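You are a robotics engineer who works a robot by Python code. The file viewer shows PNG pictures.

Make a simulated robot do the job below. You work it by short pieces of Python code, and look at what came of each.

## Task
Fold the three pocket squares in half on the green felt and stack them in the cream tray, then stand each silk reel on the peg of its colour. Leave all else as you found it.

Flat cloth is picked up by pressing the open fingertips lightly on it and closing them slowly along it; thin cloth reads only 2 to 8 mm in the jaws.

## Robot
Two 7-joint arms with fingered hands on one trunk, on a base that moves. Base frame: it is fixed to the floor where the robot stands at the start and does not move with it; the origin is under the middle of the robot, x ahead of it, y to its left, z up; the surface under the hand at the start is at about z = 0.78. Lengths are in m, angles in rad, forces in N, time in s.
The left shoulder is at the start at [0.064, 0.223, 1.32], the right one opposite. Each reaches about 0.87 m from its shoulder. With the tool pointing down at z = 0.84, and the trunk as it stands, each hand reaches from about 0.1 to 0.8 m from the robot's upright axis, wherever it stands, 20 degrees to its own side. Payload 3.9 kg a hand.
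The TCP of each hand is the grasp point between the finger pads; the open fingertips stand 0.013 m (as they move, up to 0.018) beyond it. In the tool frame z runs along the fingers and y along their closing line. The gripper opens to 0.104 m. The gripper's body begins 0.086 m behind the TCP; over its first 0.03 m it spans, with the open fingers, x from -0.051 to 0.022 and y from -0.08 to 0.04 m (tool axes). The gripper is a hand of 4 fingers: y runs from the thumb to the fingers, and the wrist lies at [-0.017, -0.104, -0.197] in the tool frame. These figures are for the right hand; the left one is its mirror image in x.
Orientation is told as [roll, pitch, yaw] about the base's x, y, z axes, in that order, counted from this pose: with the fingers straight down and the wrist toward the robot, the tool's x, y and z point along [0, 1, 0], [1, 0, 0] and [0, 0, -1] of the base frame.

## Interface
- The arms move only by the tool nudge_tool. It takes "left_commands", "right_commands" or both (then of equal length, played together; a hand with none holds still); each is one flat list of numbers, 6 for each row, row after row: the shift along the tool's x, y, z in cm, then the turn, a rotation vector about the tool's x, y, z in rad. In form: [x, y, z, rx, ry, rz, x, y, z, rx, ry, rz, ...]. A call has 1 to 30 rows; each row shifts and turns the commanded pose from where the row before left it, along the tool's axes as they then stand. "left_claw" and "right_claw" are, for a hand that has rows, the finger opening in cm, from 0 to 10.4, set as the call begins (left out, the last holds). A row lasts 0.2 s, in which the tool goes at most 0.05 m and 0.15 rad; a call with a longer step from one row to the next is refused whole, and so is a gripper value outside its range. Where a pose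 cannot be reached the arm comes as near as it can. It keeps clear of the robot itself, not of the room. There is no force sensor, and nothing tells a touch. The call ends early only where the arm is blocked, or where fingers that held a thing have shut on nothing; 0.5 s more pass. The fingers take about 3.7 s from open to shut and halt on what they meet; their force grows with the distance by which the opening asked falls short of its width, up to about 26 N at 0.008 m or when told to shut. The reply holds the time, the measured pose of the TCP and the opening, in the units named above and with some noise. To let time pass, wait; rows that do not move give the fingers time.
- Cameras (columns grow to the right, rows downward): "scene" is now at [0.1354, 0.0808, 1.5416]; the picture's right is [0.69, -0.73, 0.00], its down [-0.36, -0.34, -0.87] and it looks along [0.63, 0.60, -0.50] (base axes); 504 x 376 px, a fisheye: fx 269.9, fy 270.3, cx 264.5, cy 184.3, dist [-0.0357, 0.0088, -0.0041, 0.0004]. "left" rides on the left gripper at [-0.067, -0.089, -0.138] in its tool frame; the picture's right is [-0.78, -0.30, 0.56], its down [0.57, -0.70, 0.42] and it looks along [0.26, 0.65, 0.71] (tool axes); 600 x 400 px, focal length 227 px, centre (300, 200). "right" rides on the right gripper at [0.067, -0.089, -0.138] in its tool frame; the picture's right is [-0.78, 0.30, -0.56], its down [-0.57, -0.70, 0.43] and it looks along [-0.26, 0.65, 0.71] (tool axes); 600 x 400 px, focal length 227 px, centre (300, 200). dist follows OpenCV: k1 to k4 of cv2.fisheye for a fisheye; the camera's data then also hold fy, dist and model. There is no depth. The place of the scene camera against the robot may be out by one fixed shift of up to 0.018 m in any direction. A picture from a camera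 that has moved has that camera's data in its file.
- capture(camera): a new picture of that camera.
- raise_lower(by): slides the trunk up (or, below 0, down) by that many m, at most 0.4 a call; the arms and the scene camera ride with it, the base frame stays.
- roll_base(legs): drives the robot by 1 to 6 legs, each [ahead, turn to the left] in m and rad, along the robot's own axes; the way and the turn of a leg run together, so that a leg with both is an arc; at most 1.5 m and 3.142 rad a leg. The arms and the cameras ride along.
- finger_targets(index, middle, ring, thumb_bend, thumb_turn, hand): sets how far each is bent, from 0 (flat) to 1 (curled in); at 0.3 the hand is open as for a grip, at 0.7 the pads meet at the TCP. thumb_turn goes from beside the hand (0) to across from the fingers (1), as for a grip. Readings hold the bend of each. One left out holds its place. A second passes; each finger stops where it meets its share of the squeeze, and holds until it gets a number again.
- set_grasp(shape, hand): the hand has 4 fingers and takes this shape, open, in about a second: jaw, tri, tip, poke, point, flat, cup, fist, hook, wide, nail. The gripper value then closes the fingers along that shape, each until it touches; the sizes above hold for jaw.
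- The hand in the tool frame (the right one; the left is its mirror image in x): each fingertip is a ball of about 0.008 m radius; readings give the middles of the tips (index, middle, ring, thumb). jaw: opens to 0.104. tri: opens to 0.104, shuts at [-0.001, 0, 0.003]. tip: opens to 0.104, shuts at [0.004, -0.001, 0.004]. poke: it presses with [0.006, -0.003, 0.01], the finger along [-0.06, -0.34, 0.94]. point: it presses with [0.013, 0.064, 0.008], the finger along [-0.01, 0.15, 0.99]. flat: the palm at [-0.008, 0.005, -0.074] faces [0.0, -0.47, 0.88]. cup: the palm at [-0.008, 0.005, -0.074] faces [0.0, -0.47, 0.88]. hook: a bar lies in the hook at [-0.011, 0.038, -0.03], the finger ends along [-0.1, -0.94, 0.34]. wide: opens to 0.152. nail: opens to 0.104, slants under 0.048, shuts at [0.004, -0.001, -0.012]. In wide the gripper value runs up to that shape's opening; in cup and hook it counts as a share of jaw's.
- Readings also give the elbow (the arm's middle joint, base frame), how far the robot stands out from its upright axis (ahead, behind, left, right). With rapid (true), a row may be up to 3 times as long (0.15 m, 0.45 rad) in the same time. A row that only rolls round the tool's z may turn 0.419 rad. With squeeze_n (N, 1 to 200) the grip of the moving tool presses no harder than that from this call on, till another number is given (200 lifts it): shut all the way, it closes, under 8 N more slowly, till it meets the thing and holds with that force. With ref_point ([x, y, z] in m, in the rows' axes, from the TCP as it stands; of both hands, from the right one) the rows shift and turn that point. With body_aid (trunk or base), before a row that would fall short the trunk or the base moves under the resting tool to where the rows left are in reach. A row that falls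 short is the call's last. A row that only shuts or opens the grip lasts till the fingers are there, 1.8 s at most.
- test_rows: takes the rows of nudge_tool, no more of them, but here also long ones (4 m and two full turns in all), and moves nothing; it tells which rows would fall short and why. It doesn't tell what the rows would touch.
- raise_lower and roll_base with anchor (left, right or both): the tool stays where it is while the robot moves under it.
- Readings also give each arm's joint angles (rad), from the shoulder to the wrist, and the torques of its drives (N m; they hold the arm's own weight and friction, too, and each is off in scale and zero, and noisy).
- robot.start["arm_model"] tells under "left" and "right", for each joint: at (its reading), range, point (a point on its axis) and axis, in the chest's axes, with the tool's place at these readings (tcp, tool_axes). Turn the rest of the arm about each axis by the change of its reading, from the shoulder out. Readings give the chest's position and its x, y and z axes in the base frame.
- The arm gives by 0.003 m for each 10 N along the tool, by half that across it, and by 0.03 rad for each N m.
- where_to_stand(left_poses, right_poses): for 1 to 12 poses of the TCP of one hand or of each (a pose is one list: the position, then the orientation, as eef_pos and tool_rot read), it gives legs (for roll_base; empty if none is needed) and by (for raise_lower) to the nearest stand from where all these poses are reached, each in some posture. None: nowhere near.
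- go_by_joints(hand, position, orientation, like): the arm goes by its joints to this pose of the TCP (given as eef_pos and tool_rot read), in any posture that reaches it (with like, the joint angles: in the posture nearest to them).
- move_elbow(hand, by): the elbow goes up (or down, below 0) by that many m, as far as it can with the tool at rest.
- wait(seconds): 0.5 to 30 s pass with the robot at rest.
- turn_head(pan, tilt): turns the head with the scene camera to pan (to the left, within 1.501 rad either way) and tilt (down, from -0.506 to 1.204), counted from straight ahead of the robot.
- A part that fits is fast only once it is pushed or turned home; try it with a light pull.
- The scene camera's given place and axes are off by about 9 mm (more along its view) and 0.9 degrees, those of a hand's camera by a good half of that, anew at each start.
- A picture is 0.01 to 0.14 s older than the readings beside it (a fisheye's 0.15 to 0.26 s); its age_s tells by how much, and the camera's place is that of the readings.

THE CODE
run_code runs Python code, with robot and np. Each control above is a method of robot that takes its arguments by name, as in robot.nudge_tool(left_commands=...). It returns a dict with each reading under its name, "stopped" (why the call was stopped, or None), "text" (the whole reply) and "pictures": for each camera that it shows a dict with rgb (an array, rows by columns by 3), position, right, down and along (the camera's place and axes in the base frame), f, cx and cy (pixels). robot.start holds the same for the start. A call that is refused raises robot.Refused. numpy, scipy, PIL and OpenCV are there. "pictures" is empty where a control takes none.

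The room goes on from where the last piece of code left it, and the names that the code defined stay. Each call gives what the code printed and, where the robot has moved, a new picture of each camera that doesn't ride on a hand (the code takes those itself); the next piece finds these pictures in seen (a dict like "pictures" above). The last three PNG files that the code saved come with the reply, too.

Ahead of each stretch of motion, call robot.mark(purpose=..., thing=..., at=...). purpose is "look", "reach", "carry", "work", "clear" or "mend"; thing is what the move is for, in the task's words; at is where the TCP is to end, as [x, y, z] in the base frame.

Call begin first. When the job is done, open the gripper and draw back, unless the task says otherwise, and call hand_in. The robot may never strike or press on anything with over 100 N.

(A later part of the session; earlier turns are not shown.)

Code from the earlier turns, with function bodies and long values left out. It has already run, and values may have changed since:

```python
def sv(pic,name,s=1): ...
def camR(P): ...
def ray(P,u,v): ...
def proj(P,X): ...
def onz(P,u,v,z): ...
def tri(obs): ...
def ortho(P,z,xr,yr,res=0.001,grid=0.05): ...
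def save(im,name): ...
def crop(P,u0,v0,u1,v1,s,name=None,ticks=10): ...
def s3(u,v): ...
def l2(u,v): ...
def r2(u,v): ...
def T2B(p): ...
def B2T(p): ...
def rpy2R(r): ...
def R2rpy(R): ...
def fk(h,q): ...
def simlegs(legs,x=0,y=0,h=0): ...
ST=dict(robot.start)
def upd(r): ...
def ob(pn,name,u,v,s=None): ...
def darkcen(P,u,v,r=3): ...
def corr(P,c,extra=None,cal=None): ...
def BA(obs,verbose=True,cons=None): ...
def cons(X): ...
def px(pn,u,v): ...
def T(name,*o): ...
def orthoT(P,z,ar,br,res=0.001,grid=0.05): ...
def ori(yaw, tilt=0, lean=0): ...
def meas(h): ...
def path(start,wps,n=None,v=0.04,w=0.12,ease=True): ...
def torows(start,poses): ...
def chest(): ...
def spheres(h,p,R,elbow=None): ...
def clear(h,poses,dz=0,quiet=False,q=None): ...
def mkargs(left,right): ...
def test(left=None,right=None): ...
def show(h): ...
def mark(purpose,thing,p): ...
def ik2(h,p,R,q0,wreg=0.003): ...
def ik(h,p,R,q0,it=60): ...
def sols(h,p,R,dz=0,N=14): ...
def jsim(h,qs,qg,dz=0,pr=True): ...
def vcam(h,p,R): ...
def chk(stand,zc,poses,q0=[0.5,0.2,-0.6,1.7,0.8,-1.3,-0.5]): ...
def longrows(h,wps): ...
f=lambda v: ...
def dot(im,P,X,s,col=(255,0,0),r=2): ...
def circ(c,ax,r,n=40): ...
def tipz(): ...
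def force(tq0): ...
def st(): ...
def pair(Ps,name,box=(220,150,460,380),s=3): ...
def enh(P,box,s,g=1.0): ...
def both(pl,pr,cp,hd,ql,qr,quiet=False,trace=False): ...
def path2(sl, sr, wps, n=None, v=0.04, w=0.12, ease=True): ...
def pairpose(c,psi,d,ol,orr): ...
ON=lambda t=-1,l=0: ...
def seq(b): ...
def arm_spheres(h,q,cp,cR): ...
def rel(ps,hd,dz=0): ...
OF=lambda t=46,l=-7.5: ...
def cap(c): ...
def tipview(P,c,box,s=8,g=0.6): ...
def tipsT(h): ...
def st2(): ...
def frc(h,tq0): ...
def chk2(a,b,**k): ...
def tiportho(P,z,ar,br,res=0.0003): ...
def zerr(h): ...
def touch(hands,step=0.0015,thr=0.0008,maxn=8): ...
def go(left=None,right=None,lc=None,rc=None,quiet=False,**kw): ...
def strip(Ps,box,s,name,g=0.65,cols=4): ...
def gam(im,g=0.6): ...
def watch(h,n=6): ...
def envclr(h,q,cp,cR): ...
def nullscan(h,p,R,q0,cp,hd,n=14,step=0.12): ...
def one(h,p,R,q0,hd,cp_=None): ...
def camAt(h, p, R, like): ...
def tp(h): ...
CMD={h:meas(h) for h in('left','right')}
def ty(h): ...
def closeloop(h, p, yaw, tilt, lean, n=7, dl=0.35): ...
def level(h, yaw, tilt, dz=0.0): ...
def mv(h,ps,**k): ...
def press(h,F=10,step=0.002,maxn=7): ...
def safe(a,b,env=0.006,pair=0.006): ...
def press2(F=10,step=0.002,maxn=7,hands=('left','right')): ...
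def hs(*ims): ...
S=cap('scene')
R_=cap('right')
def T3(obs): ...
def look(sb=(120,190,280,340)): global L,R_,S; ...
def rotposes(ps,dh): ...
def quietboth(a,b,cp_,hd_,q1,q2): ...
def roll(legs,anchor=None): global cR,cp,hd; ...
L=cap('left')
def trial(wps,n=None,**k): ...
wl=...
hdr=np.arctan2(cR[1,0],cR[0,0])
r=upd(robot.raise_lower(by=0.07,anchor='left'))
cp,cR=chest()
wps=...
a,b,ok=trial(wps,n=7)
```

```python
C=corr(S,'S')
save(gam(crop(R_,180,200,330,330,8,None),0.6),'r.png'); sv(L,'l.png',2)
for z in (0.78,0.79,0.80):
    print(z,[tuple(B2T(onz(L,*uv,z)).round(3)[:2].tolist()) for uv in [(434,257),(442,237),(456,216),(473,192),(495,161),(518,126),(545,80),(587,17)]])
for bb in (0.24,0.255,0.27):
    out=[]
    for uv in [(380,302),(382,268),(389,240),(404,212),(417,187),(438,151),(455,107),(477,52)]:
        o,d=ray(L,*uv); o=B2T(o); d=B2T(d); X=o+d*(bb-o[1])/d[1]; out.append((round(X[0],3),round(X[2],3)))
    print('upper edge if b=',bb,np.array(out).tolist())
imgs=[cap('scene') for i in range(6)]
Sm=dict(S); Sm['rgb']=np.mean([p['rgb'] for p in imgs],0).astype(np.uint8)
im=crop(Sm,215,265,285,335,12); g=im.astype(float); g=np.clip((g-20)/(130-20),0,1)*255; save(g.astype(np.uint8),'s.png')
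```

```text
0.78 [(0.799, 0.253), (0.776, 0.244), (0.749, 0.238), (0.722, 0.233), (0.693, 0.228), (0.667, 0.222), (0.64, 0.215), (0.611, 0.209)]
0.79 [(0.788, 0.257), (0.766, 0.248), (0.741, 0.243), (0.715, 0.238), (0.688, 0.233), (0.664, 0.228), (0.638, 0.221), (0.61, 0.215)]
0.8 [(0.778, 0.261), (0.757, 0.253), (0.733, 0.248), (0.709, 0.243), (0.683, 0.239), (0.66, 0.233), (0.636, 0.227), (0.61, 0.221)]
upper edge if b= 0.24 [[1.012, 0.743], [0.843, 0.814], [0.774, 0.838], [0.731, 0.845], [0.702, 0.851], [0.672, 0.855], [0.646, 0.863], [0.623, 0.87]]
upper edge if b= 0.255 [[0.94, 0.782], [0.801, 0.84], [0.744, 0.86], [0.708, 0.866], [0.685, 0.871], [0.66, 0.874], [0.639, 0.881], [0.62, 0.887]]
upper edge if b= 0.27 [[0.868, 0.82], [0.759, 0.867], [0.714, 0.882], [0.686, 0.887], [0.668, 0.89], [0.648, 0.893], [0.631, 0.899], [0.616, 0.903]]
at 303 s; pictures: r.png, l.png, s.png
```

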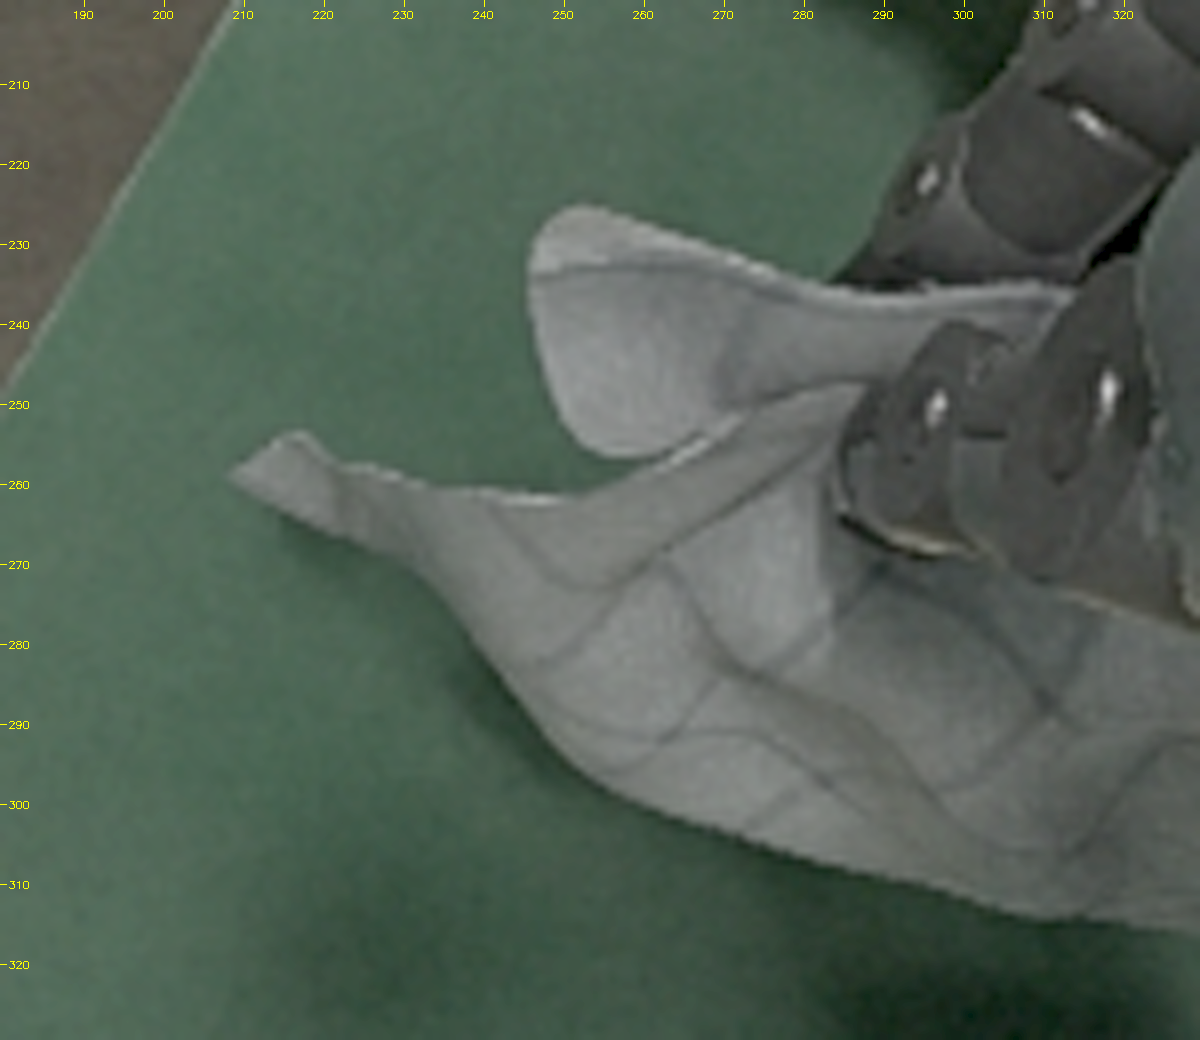

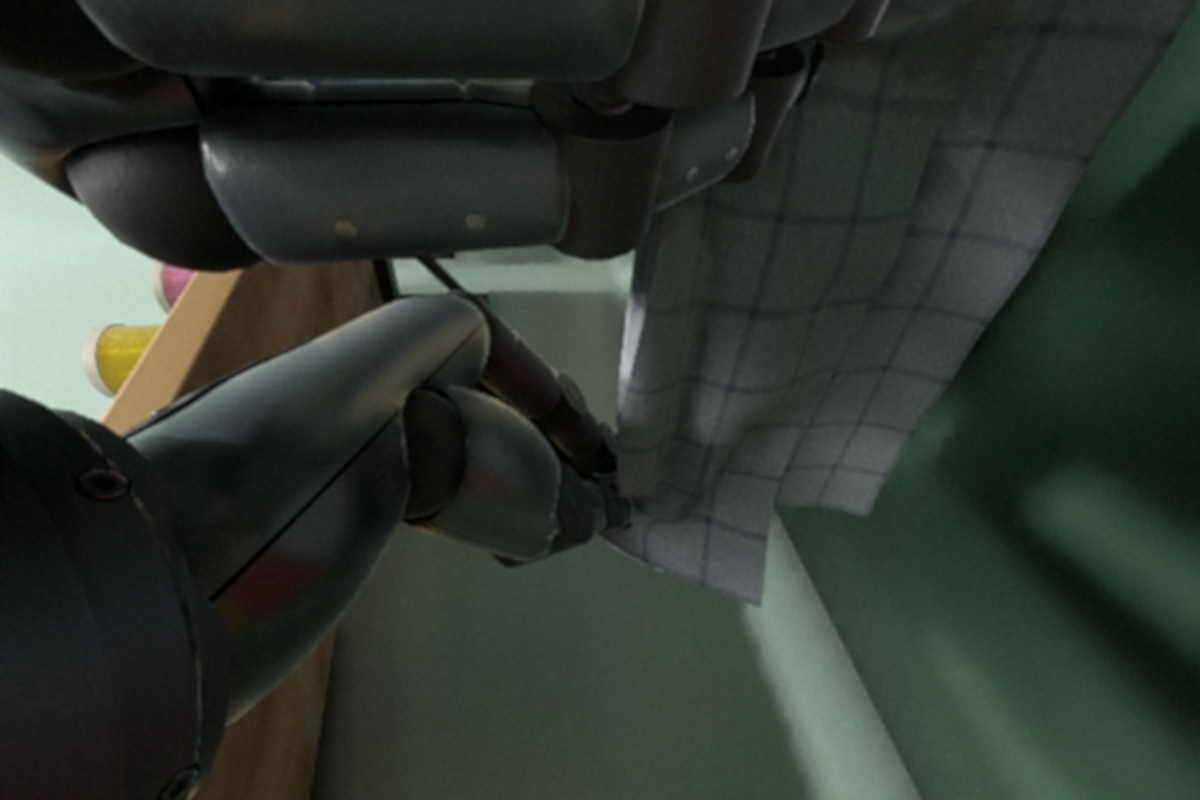

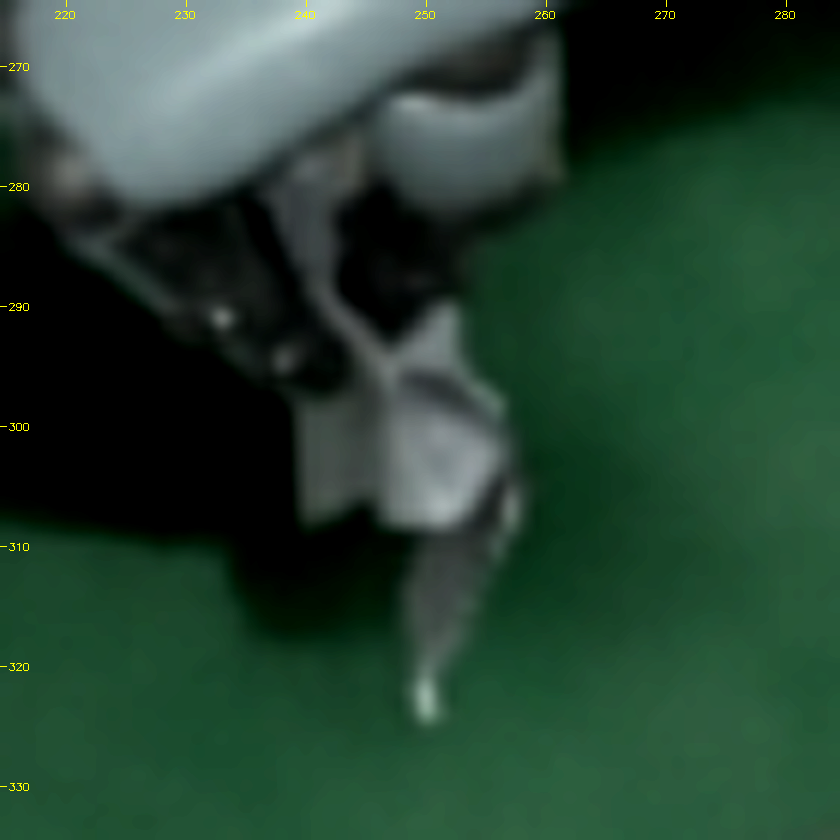

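```python
wps=[((np.array([0.754,0.285,0.930]),ori(-83,48.5,0)),(np.array([0.577,0.292,0.928]),ori(86,-3,0))),
     ((np.array([0.754,0.297,0.926]),ori(-83,48,0)),(np.array([0.577,0.308,0.922]),ori(86,-3,0))),
     ((np.array([0.755,0.280,0.915]),ori(-84,46.5,0)),(np.array([0.578,0.288,0.909]),ori(86,-3,0))),
     ((np.array([0.756,0.245,0.900]),ori(-84,44.5,0)),(np.array([0.579,0.250,0.895]),ori(85,-3,0)))]
a,b,ok=trial(wps,n=14)
```

```text
{'env': (0.01, 1, 'left', 'palm3', 'shelf'), 'pair': (0.009, 5, 'flange', 'kn'), 'ik': (0.0, 13, 'right'), 'marg': (0.2, 5, 'left', 4), 'swmin': (0.312, 5, 'left'), 'swmax': (0.405, 7, 'right')} 
   ql [ 0.26  0.99 -0.92  2.2  -0.07 -0.75  0.09] qr [ 1.55  0.79 -1.9   1.84 -0.9   0.49  2.13]
True reach ok
at 303 s; pictures: scene
```

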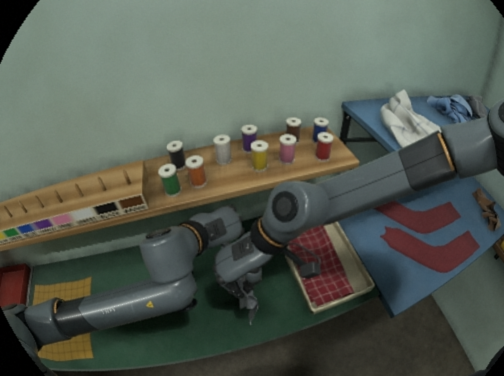

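```python
mark('work','grey pocket square',wps[-1][1][0])
go(a,b); look((180,190,330,340))
```

```text
left t 306.1 pos [0.755  0.245  0.9005] err [-0.001  -0.      0.0005] rot [-0.003  0.003 -0.006] w 0.0 tq [8.76, 3.51, 5.64, 5.4, -1.37, 0.56, 0.09]
right t 306.1 pos [0.579  0.2497 0.896 ] err [ 0.     -0.0003  0.001 ] rot [-0.002 -0.005 -0.008] w 0.0 tq [15.89, 3.44, 7.25, -0.91, 0.82, -0.11, -0.03]
at 306 s; pictures: scene, r.png, l.png, s.png
```

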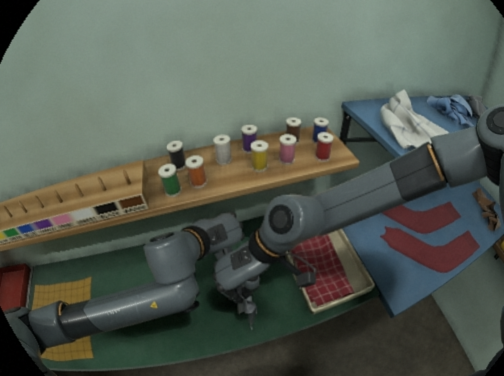

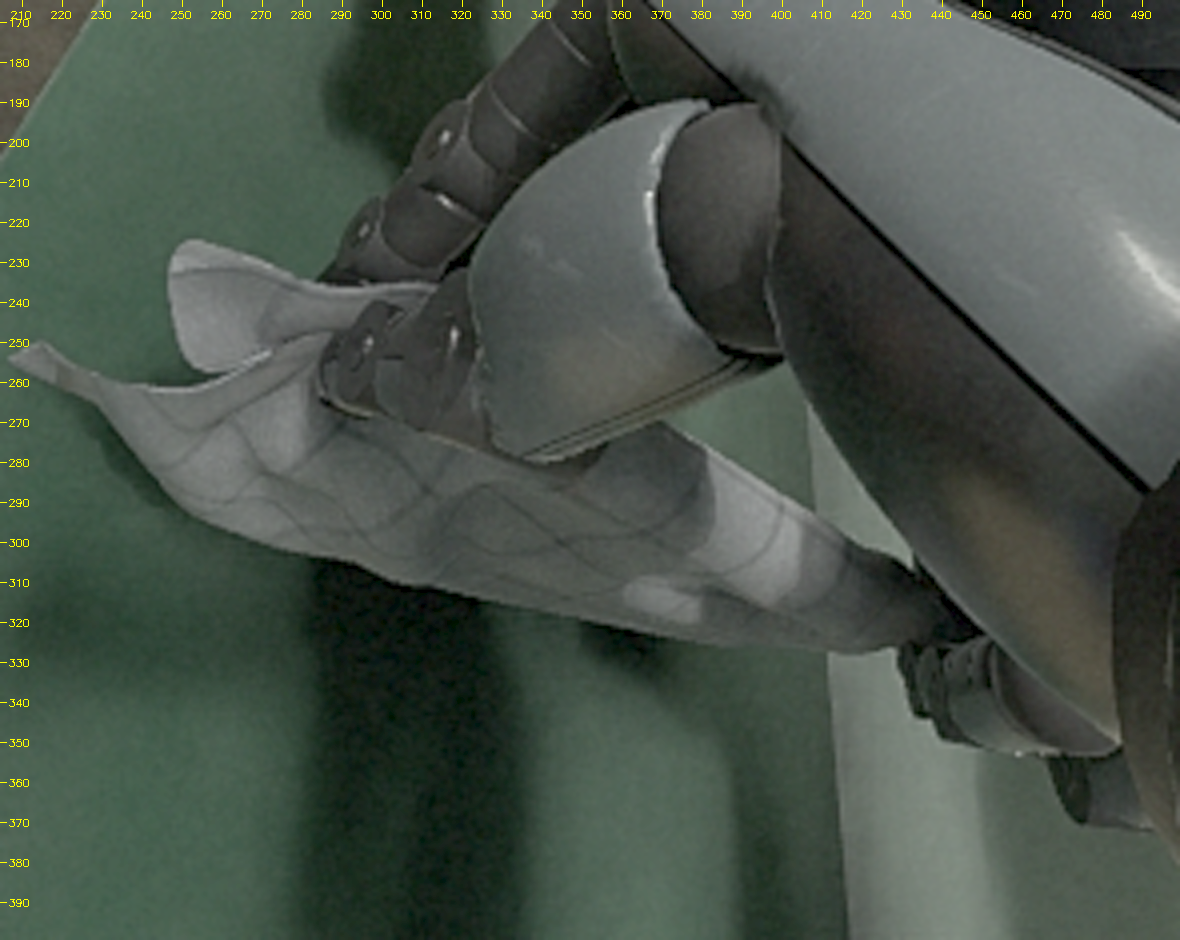

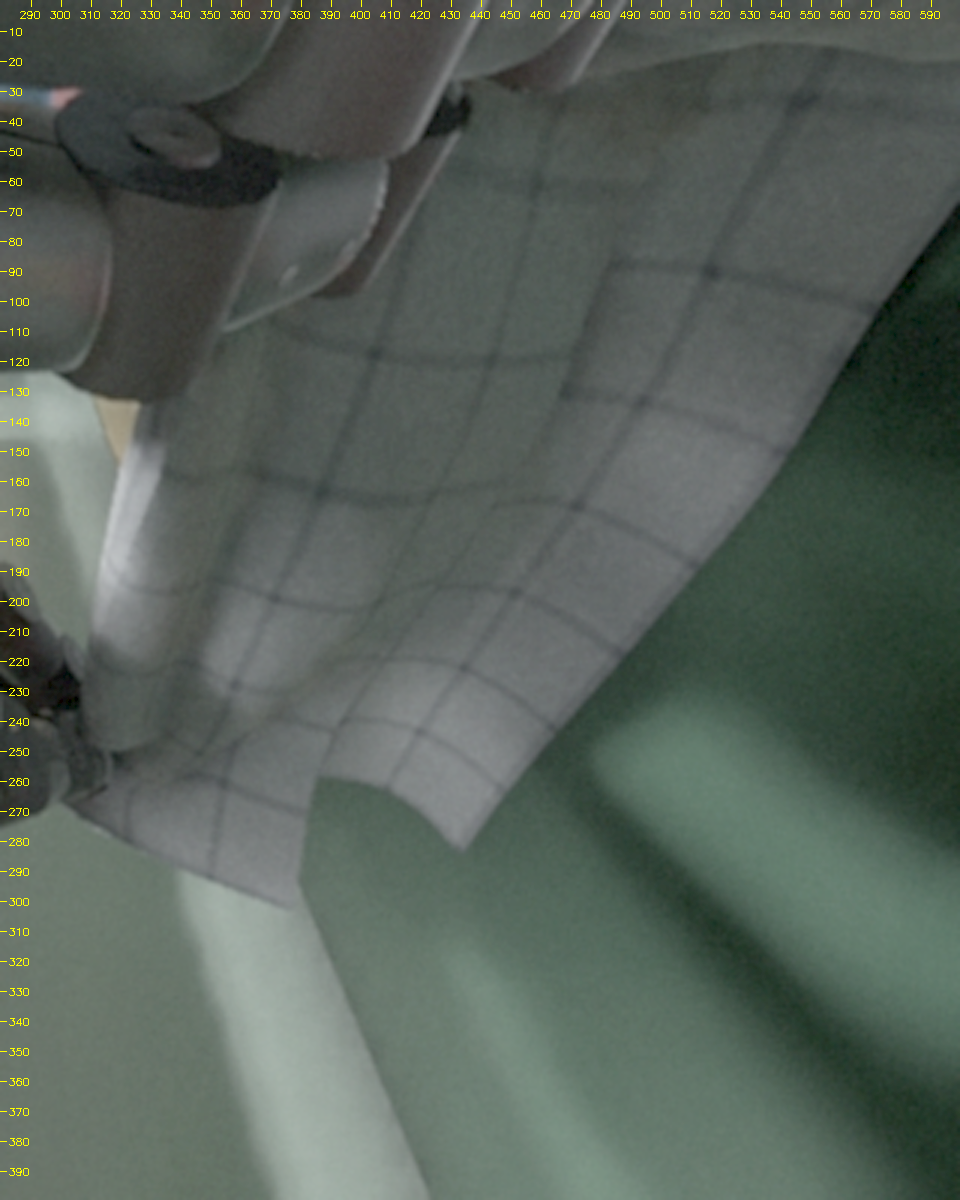

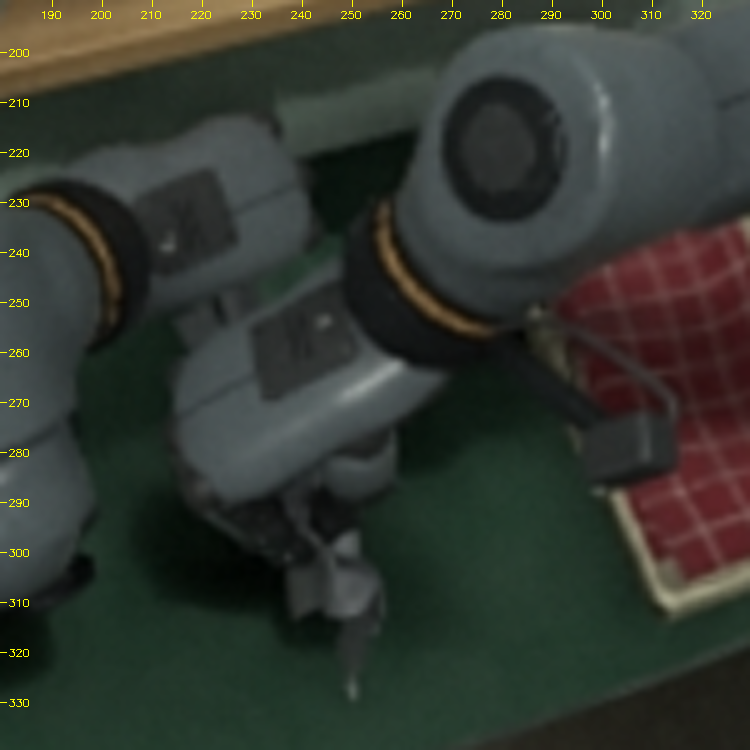

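```python
C=corr(S,'S')
print('near lower corner',T3([(R_,207,253),(C,250,329)]),'near crest',T3([(R_,247,231),(C,248,313)]))
for z in (0.78,0.79):
    print(z,[tuple(B2T(onz(L,*uv,z)).round(3)[:2].tolist()) for uv in [(434,283),(448,263),(465,242),(487,217),(512,188),(543,150),(573,102)]])
for z in (0.78,0.79):
    print(z,[tuple(B2T(onz(R_,*uv,z)).round(3)[:2].tolist()) for uv in [(230,267),(245,290),(258,297),(285,305),(310,311),(350,320)]])
```

```text
near lower corner [0.528 0.243 0.821] near crest [0.541 0.241 0.897]
0.78 [(0.779, 0.282), (0.754, 0.275), (0.73, 0.269), (0.704, 0.265), (0.68, 0.26), (0.655, 0.255), (0.632, 0.246)]
0.79 [(0.768, 0.284), (0.745, 0.278), (0.722, 0.273), (0.698, 0.268), (0.676, 0.264), (0.652, 0.259), (0.631, 0.251)]
0.78 [(0.555, 0.251), (0.581, 0.235), (0.598, 0.233), (0.633, 0.237), (0.667, 0.242), (0.731, 0.252)]
0.79 [(0.553, 0.247), (0.578, 0.232), (0.594, 0.231), (0.628, 0.234), (0.661, 0.239), (0.722, 0.249)]
at 306 s; pictures: none, as the robot has not moved
```

```python
wps=[((np.array([0.756,0.243,0.893]),ori(-84,43.5,0)),(np.array([0.579,0.243,0.880]),ori(85,-1,0))),
     ((np.array([0.756,0.240,0.882]),ori(-84,41.5,0)),(np.array([0.580,0.220,0.864]),ori(85,1,0)))]
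a,b,ok=trial(wps,n=5)
if ok:
    go(a,b,quiet=True); look((180,190,330,340))
```

```text
{'env': (0.027, 0, 'left', 'flange', 'shelf'), 'pair': (0.02, 0, 'palm', 'kn'), 'ik': (0.0, 4, 'right'), 'marg': (0.32, 0, 'left', 4), 'swmin': (0.347, 0, 'left'), 'swmax': (0.399, 0, 'right')} 
   ql [ 0.27  0.95 -0.92  2.15 -0.01 -0.74  0.06] qr [ 1.51  0.84 -1.97  1.86 -0.89  0.39  1.98]
True reach ok
at 308 s; pictures: scene, r.png, l.png, s.png
```

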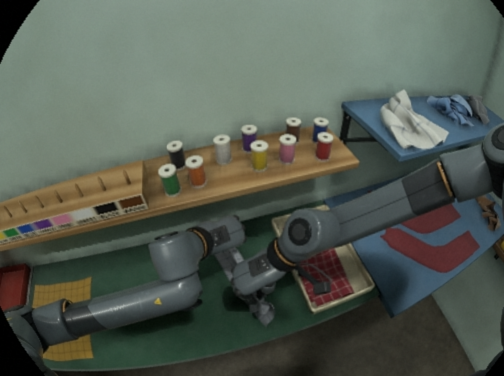

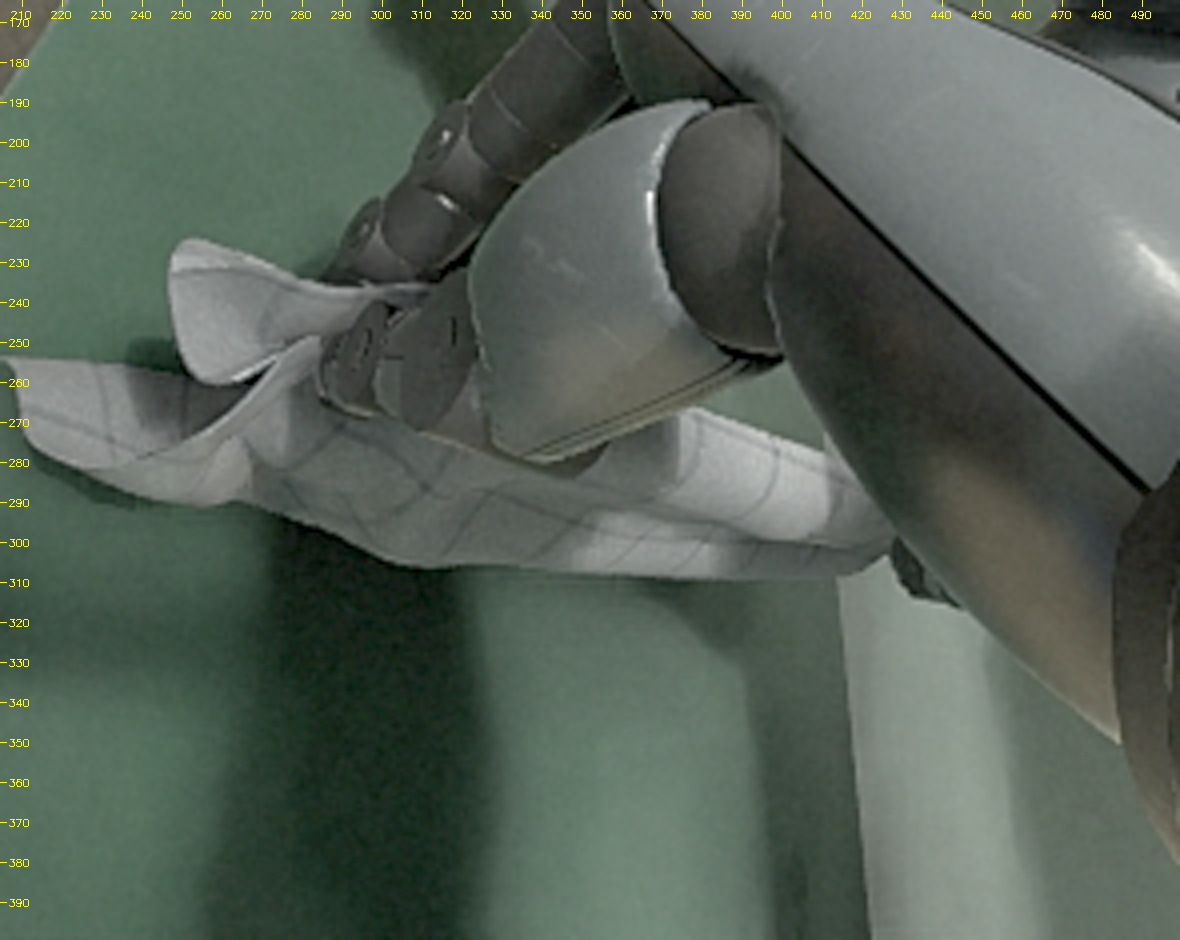

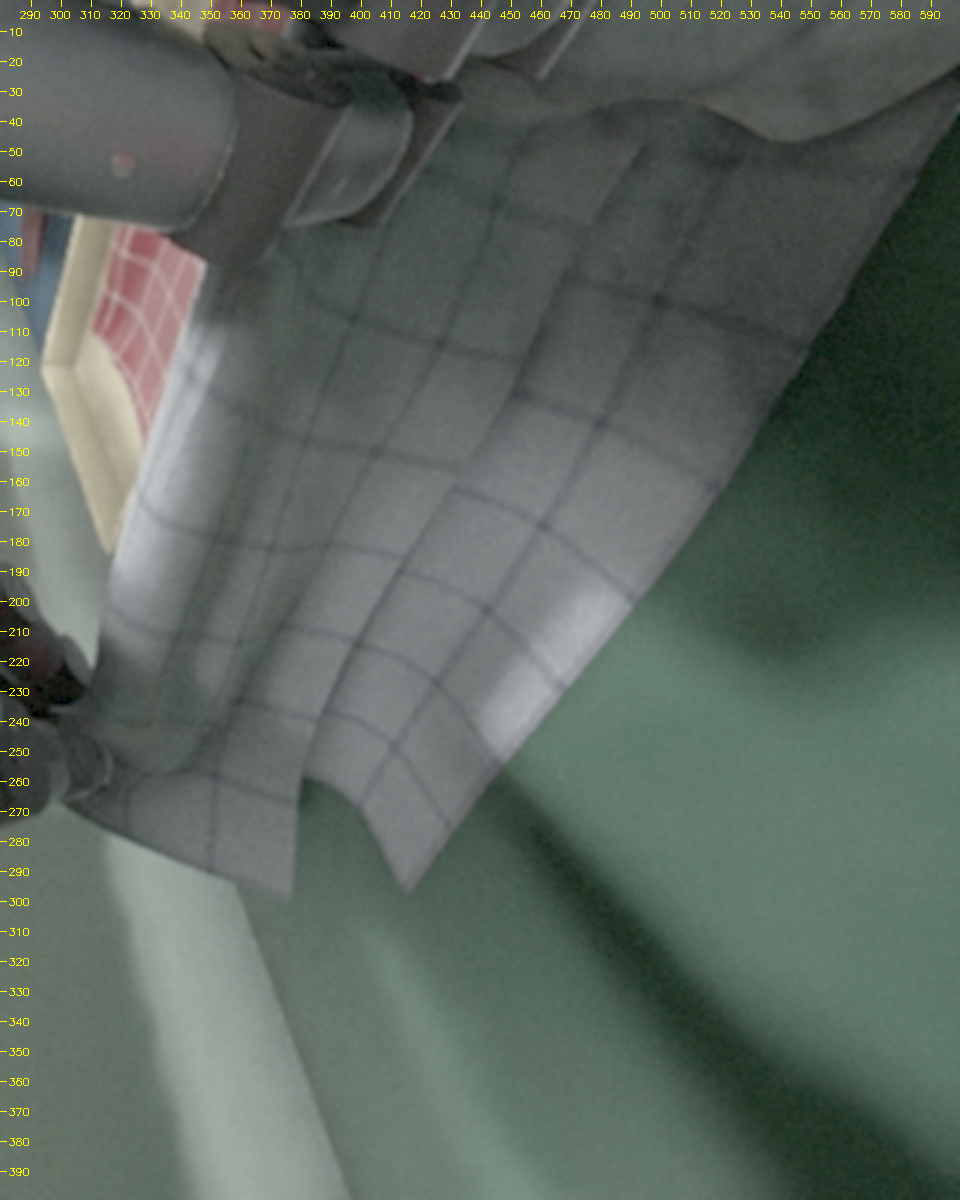

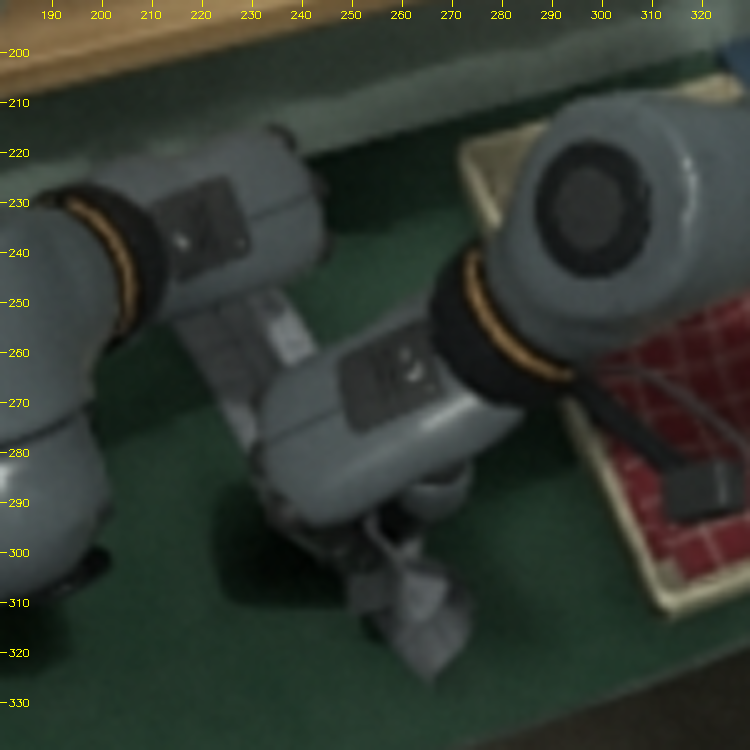

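```python
C=corr(S,'S')
save(gam(crop(R_,180,200,330,330,8,None),0.6),'r.png')
print('near lower corner',T3([(R_,203,255),(C,265,326)]))
print([tuple(B2T(onz(L,*uv,0.781)).round(3)[:2].tolist()) for uv in [(416,297),(430,276),(447,253),(468,229),(492,199),(520,162),(549,118),(585,58)]])
print([tuple(B2T(onz(R_,*uv,0.781)).round(3)[:2].tolist()) for uv in [(203,255),(230,255),(250,257)]])
As=[0.785,0.762,0.737,0.712,0.687,0.662,0.637,0.612]
for uv,aa in zip([(376,300),(379,268),(386,240),(399,215),(414,185),(432,157),(456,119),(477,75)],As):
    o,d=ray(L,*uv); o=B2T(o); d=B2T(d); X=o+d*(aa-o[0])/d[0]; print(X.round(3),end=' ')
imgs=[cap('scene') for i in range(6)]
Sm=dict(S); Sm['rgb']=np.mean([p['rgb'] for p in imgs],0).astype(np.uint8)
im=crop(Sm,205,240,295,335,10); g=im.astype(float); g=np.clip((g-20)/(130-20),0,1)*255; save(g.astype(np.uint8),'s.png')
```

```text
near lower corner [0.532 0.208 0.793]
[(0.779, 0.283), (0.753, 0.276), (0.728, 0.269), (0.704, 0.264), (0.68, 0.259), (0.656, 0.252), (0.634, 0.245), (0.61, 0.235)]
[(0.528, 0.209), (0.551, 0.22), (0.571, 0.228)]
[0.785 0.279 0.816] [0.762 0.261 0.817] [0.737 0.25  0.819] [0.712 0.245 0.821] [0.687 0.241 0.824] [0.662 0.245 0.834] [0.637 0.254 0.85 ] [0.612 0.302 0.913]
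at 308 s; pictures: r.png, s.png
```

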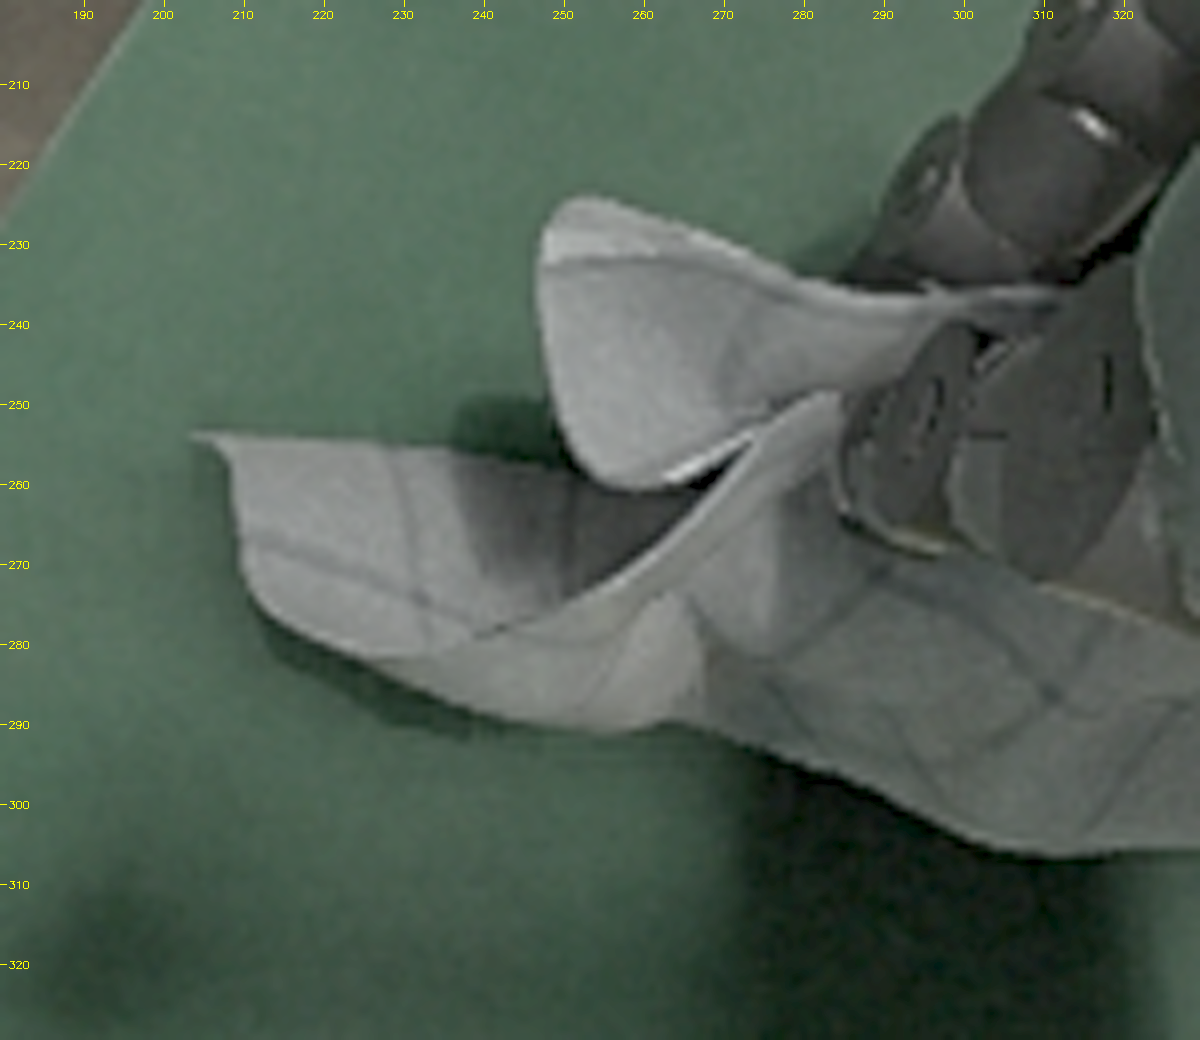

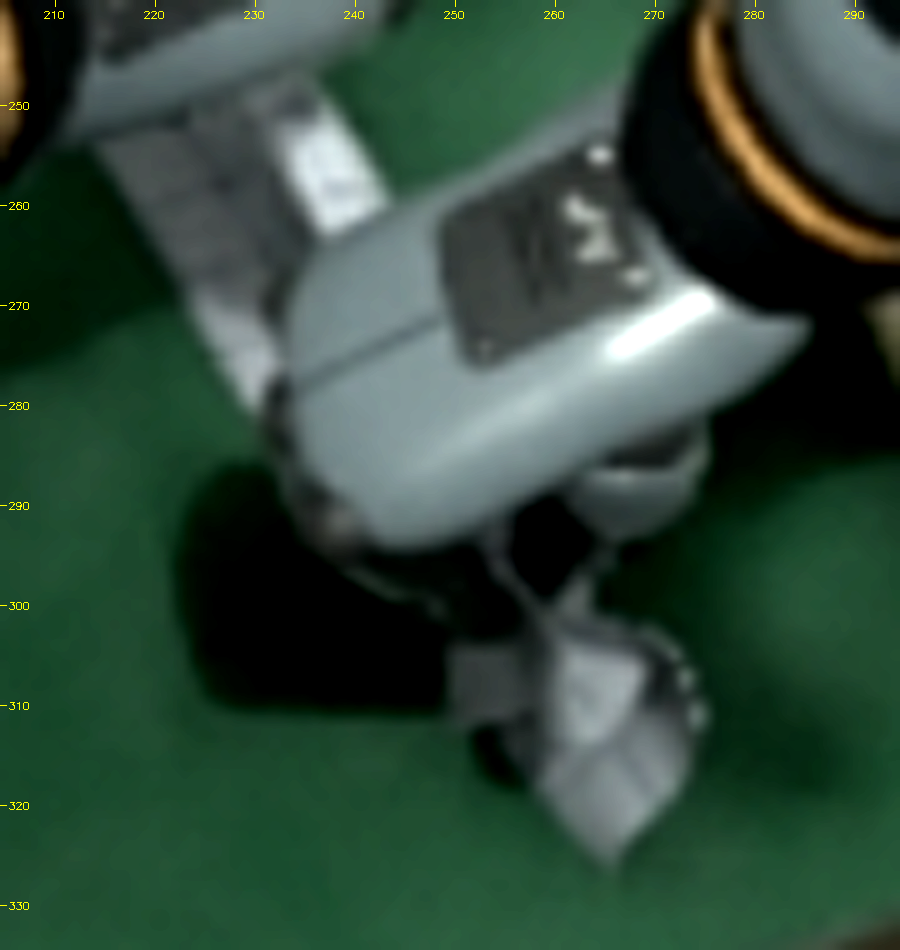

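```python
wps=[((np.array([0.755,0.251,0.853]),ori(-82,35,0)),(np.array([0.580,0.214,0.850]),ori(88,-4,0))),
     ((np.array([0.757,0.238,0.828]),ori(-80,29,0)),(np.array([0.582,0.198,0.830]),ori(92,-6,0))),
     ((np.array([0.760,0.216,0.810]),ori(-78,23,0)),(np.array([0.586,0.176,0.814]),ori(96,-6,0)))]
a,b,ok=trial(wps,n=8)
if ok:
    go(a,b,quiet=True); look((180,190,330,340))
```

```text
{'env': (0.025, 7, 'left', 'wrist', 'shelf'), 'pair': (0.034, 0, 'palm2', 'kn'), 'ik': (0.0, 7, 'right'), 'marg': (0.36, 0, 'left', 4), 'swmin': (0.36, 0, 'left'), 'swmax': (0.461, 7, 'right')} 
   ql [ 0.38  0.83 -0.97  1.94  0.31 -0.71  0.09] qr [ 1.29  0.79 -1.85  1.58 -0.8   0.74  1.63]
True reach ok
at 310 s; pictures: scene, r.png, l.png, s.png
```

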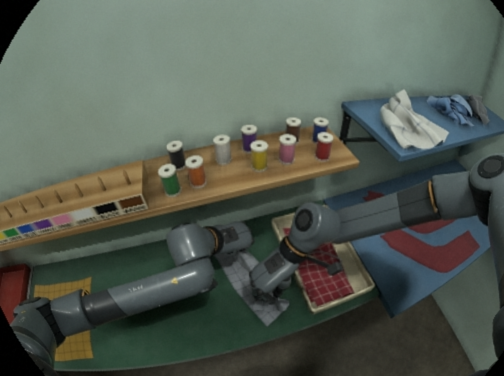

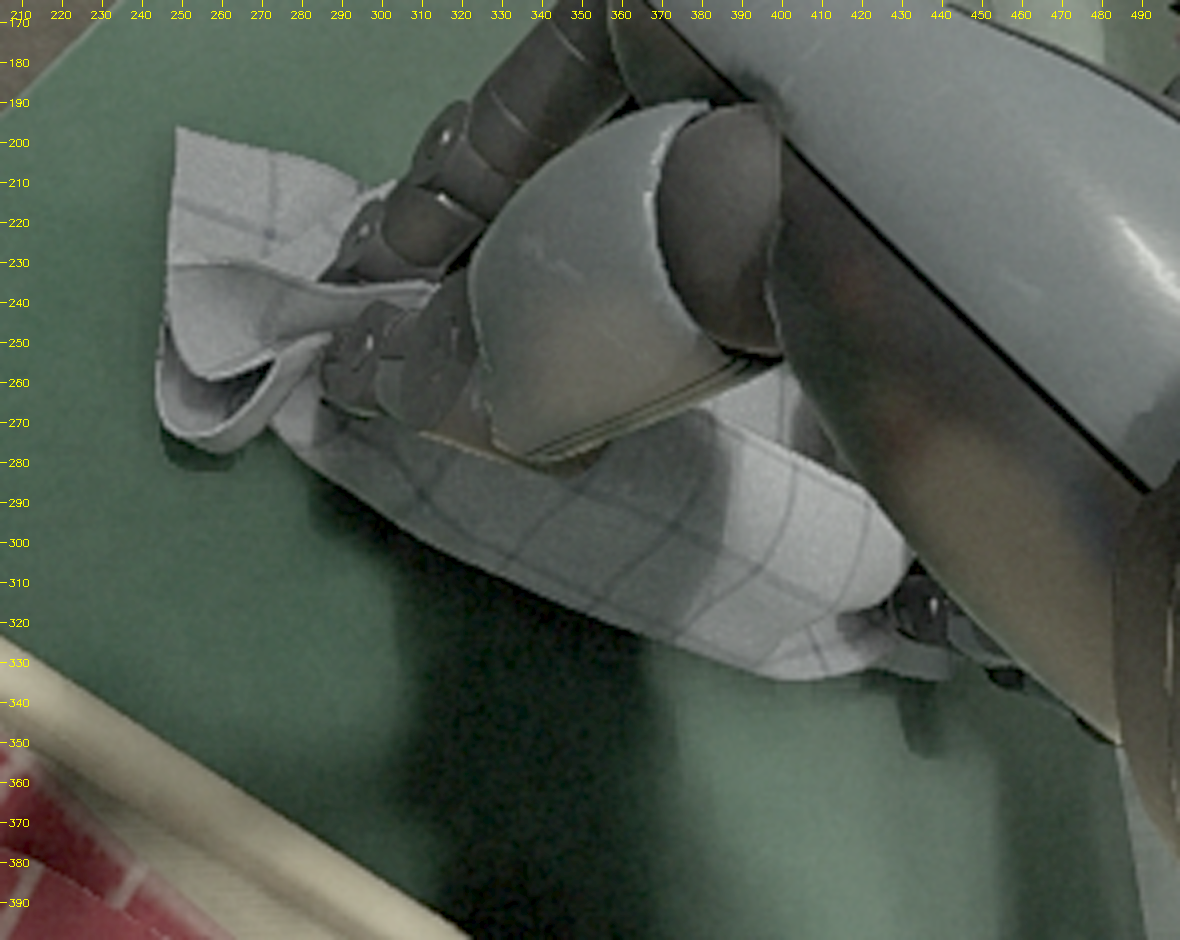

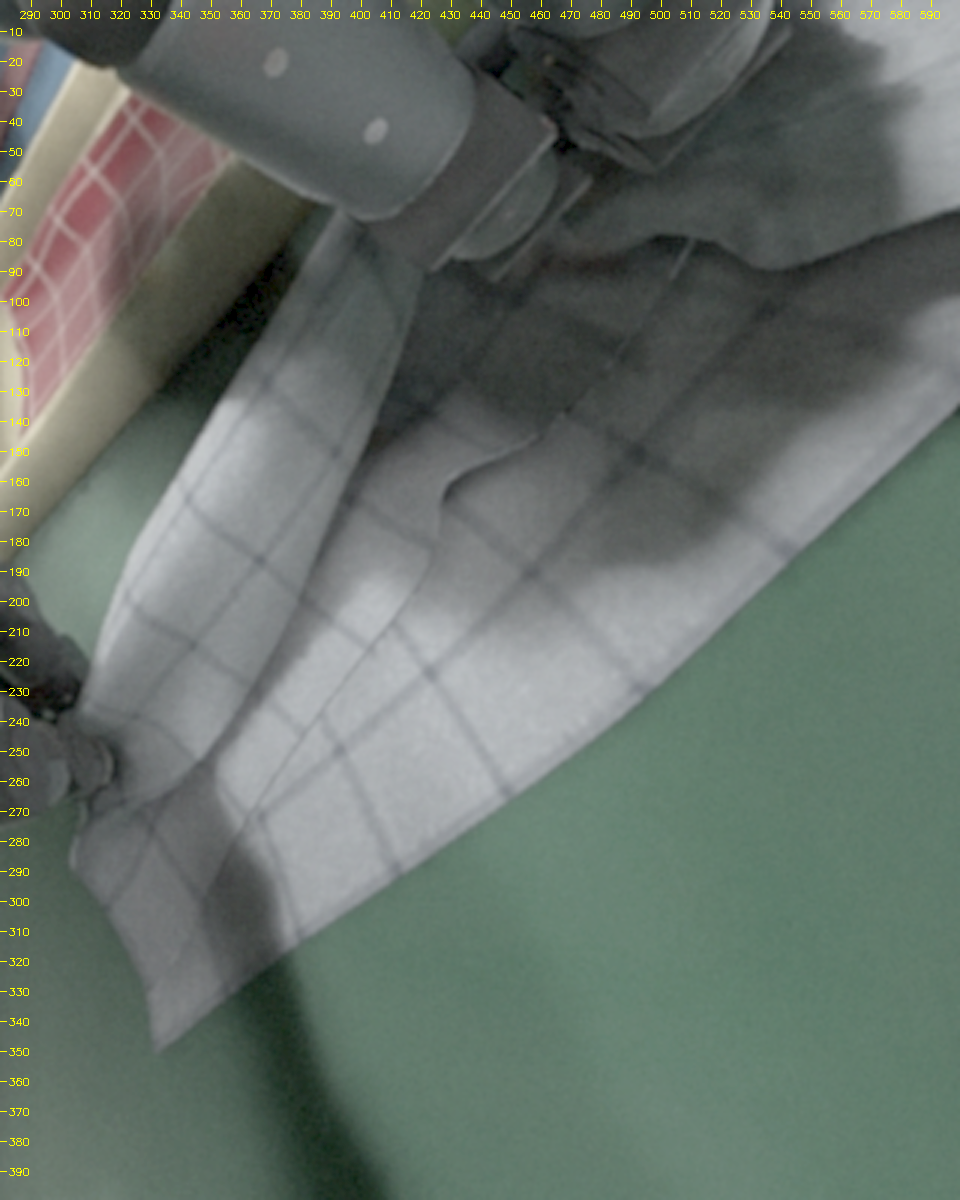

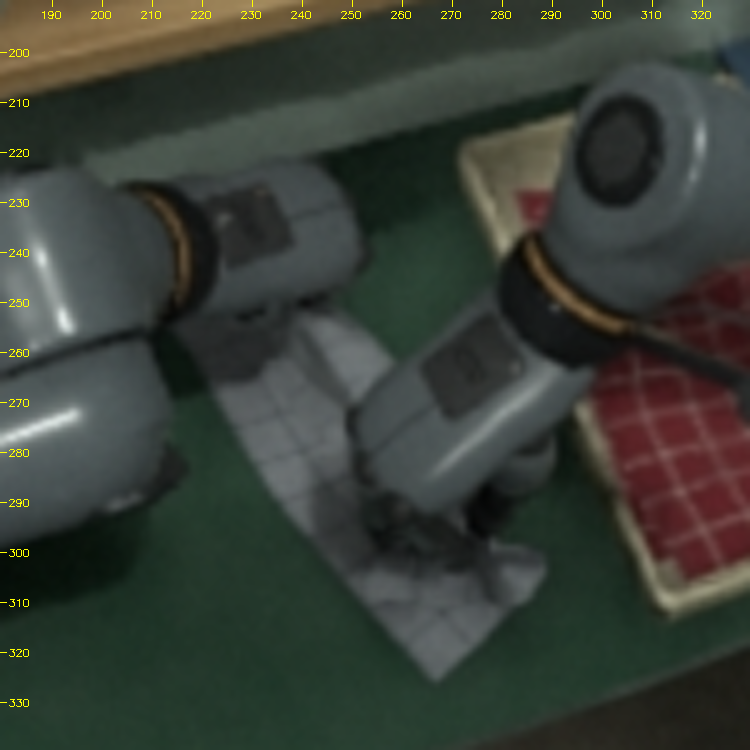

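```python
pl,pr=CMD['left'][0],CMD['right'][0]
wps=[((pl+[0,-0.003,0.002],CMD['left'][1]),(pr+[0,-0.003,0.002],CMD['right'][1]))]
a,b=path2(CMD['left'],CMD['right'],wps,n=4,ease=False)
wps2=[((np.array([0.757,0.207,0.834]),ori(-79,27,0)),(np.array([0.584,0.168,0.845]),ori(94,-2,0))),
      ((np.array([0.752,0.200,0.846]),ori(-80,30,0)),(np.array([0.565,0.135,0.875]),ori(90,3,0)))]
a2,b2=path2(a[-1],b[-1],wps2,n=5)
a=a+[a[-1]]+a2; b=b+[b[-1]]+b2
ok=safe(a,b); t=robot.test_rows(**mkargs(a,b))['text']; print(t[:40])
if ok and t.startswith('every'):
    mark('clear','grey pocket square',wps2[-1][1][0])
    L0=L; go(a,b,lc=4.4,rc=4.4,quiet=True); look((180,210,330,340))
```

```text
{'env': (0.017, 6, 'left', 'wrist', 'shelf'), 'pair': (0.046, 5, 'cam', 'kn'), 'ik': (0.0, 9, 'right'), 'marg': (0.49, 8, 'left', 4), 'swmin': (0.378, 9, 'right'), 'swmax': (0.462, 0, 'right')} 
   ql [ 0.37  0.81 -0.97  2.02  0.16 -0.79  0.1 ] qr [ 1.35  1.13 -1.84  1.92 -0.93  0.59  1.72]
every row is in reach
left fingertips at
at 314 s; pictures: scene, r.png, l.png, s.png
```

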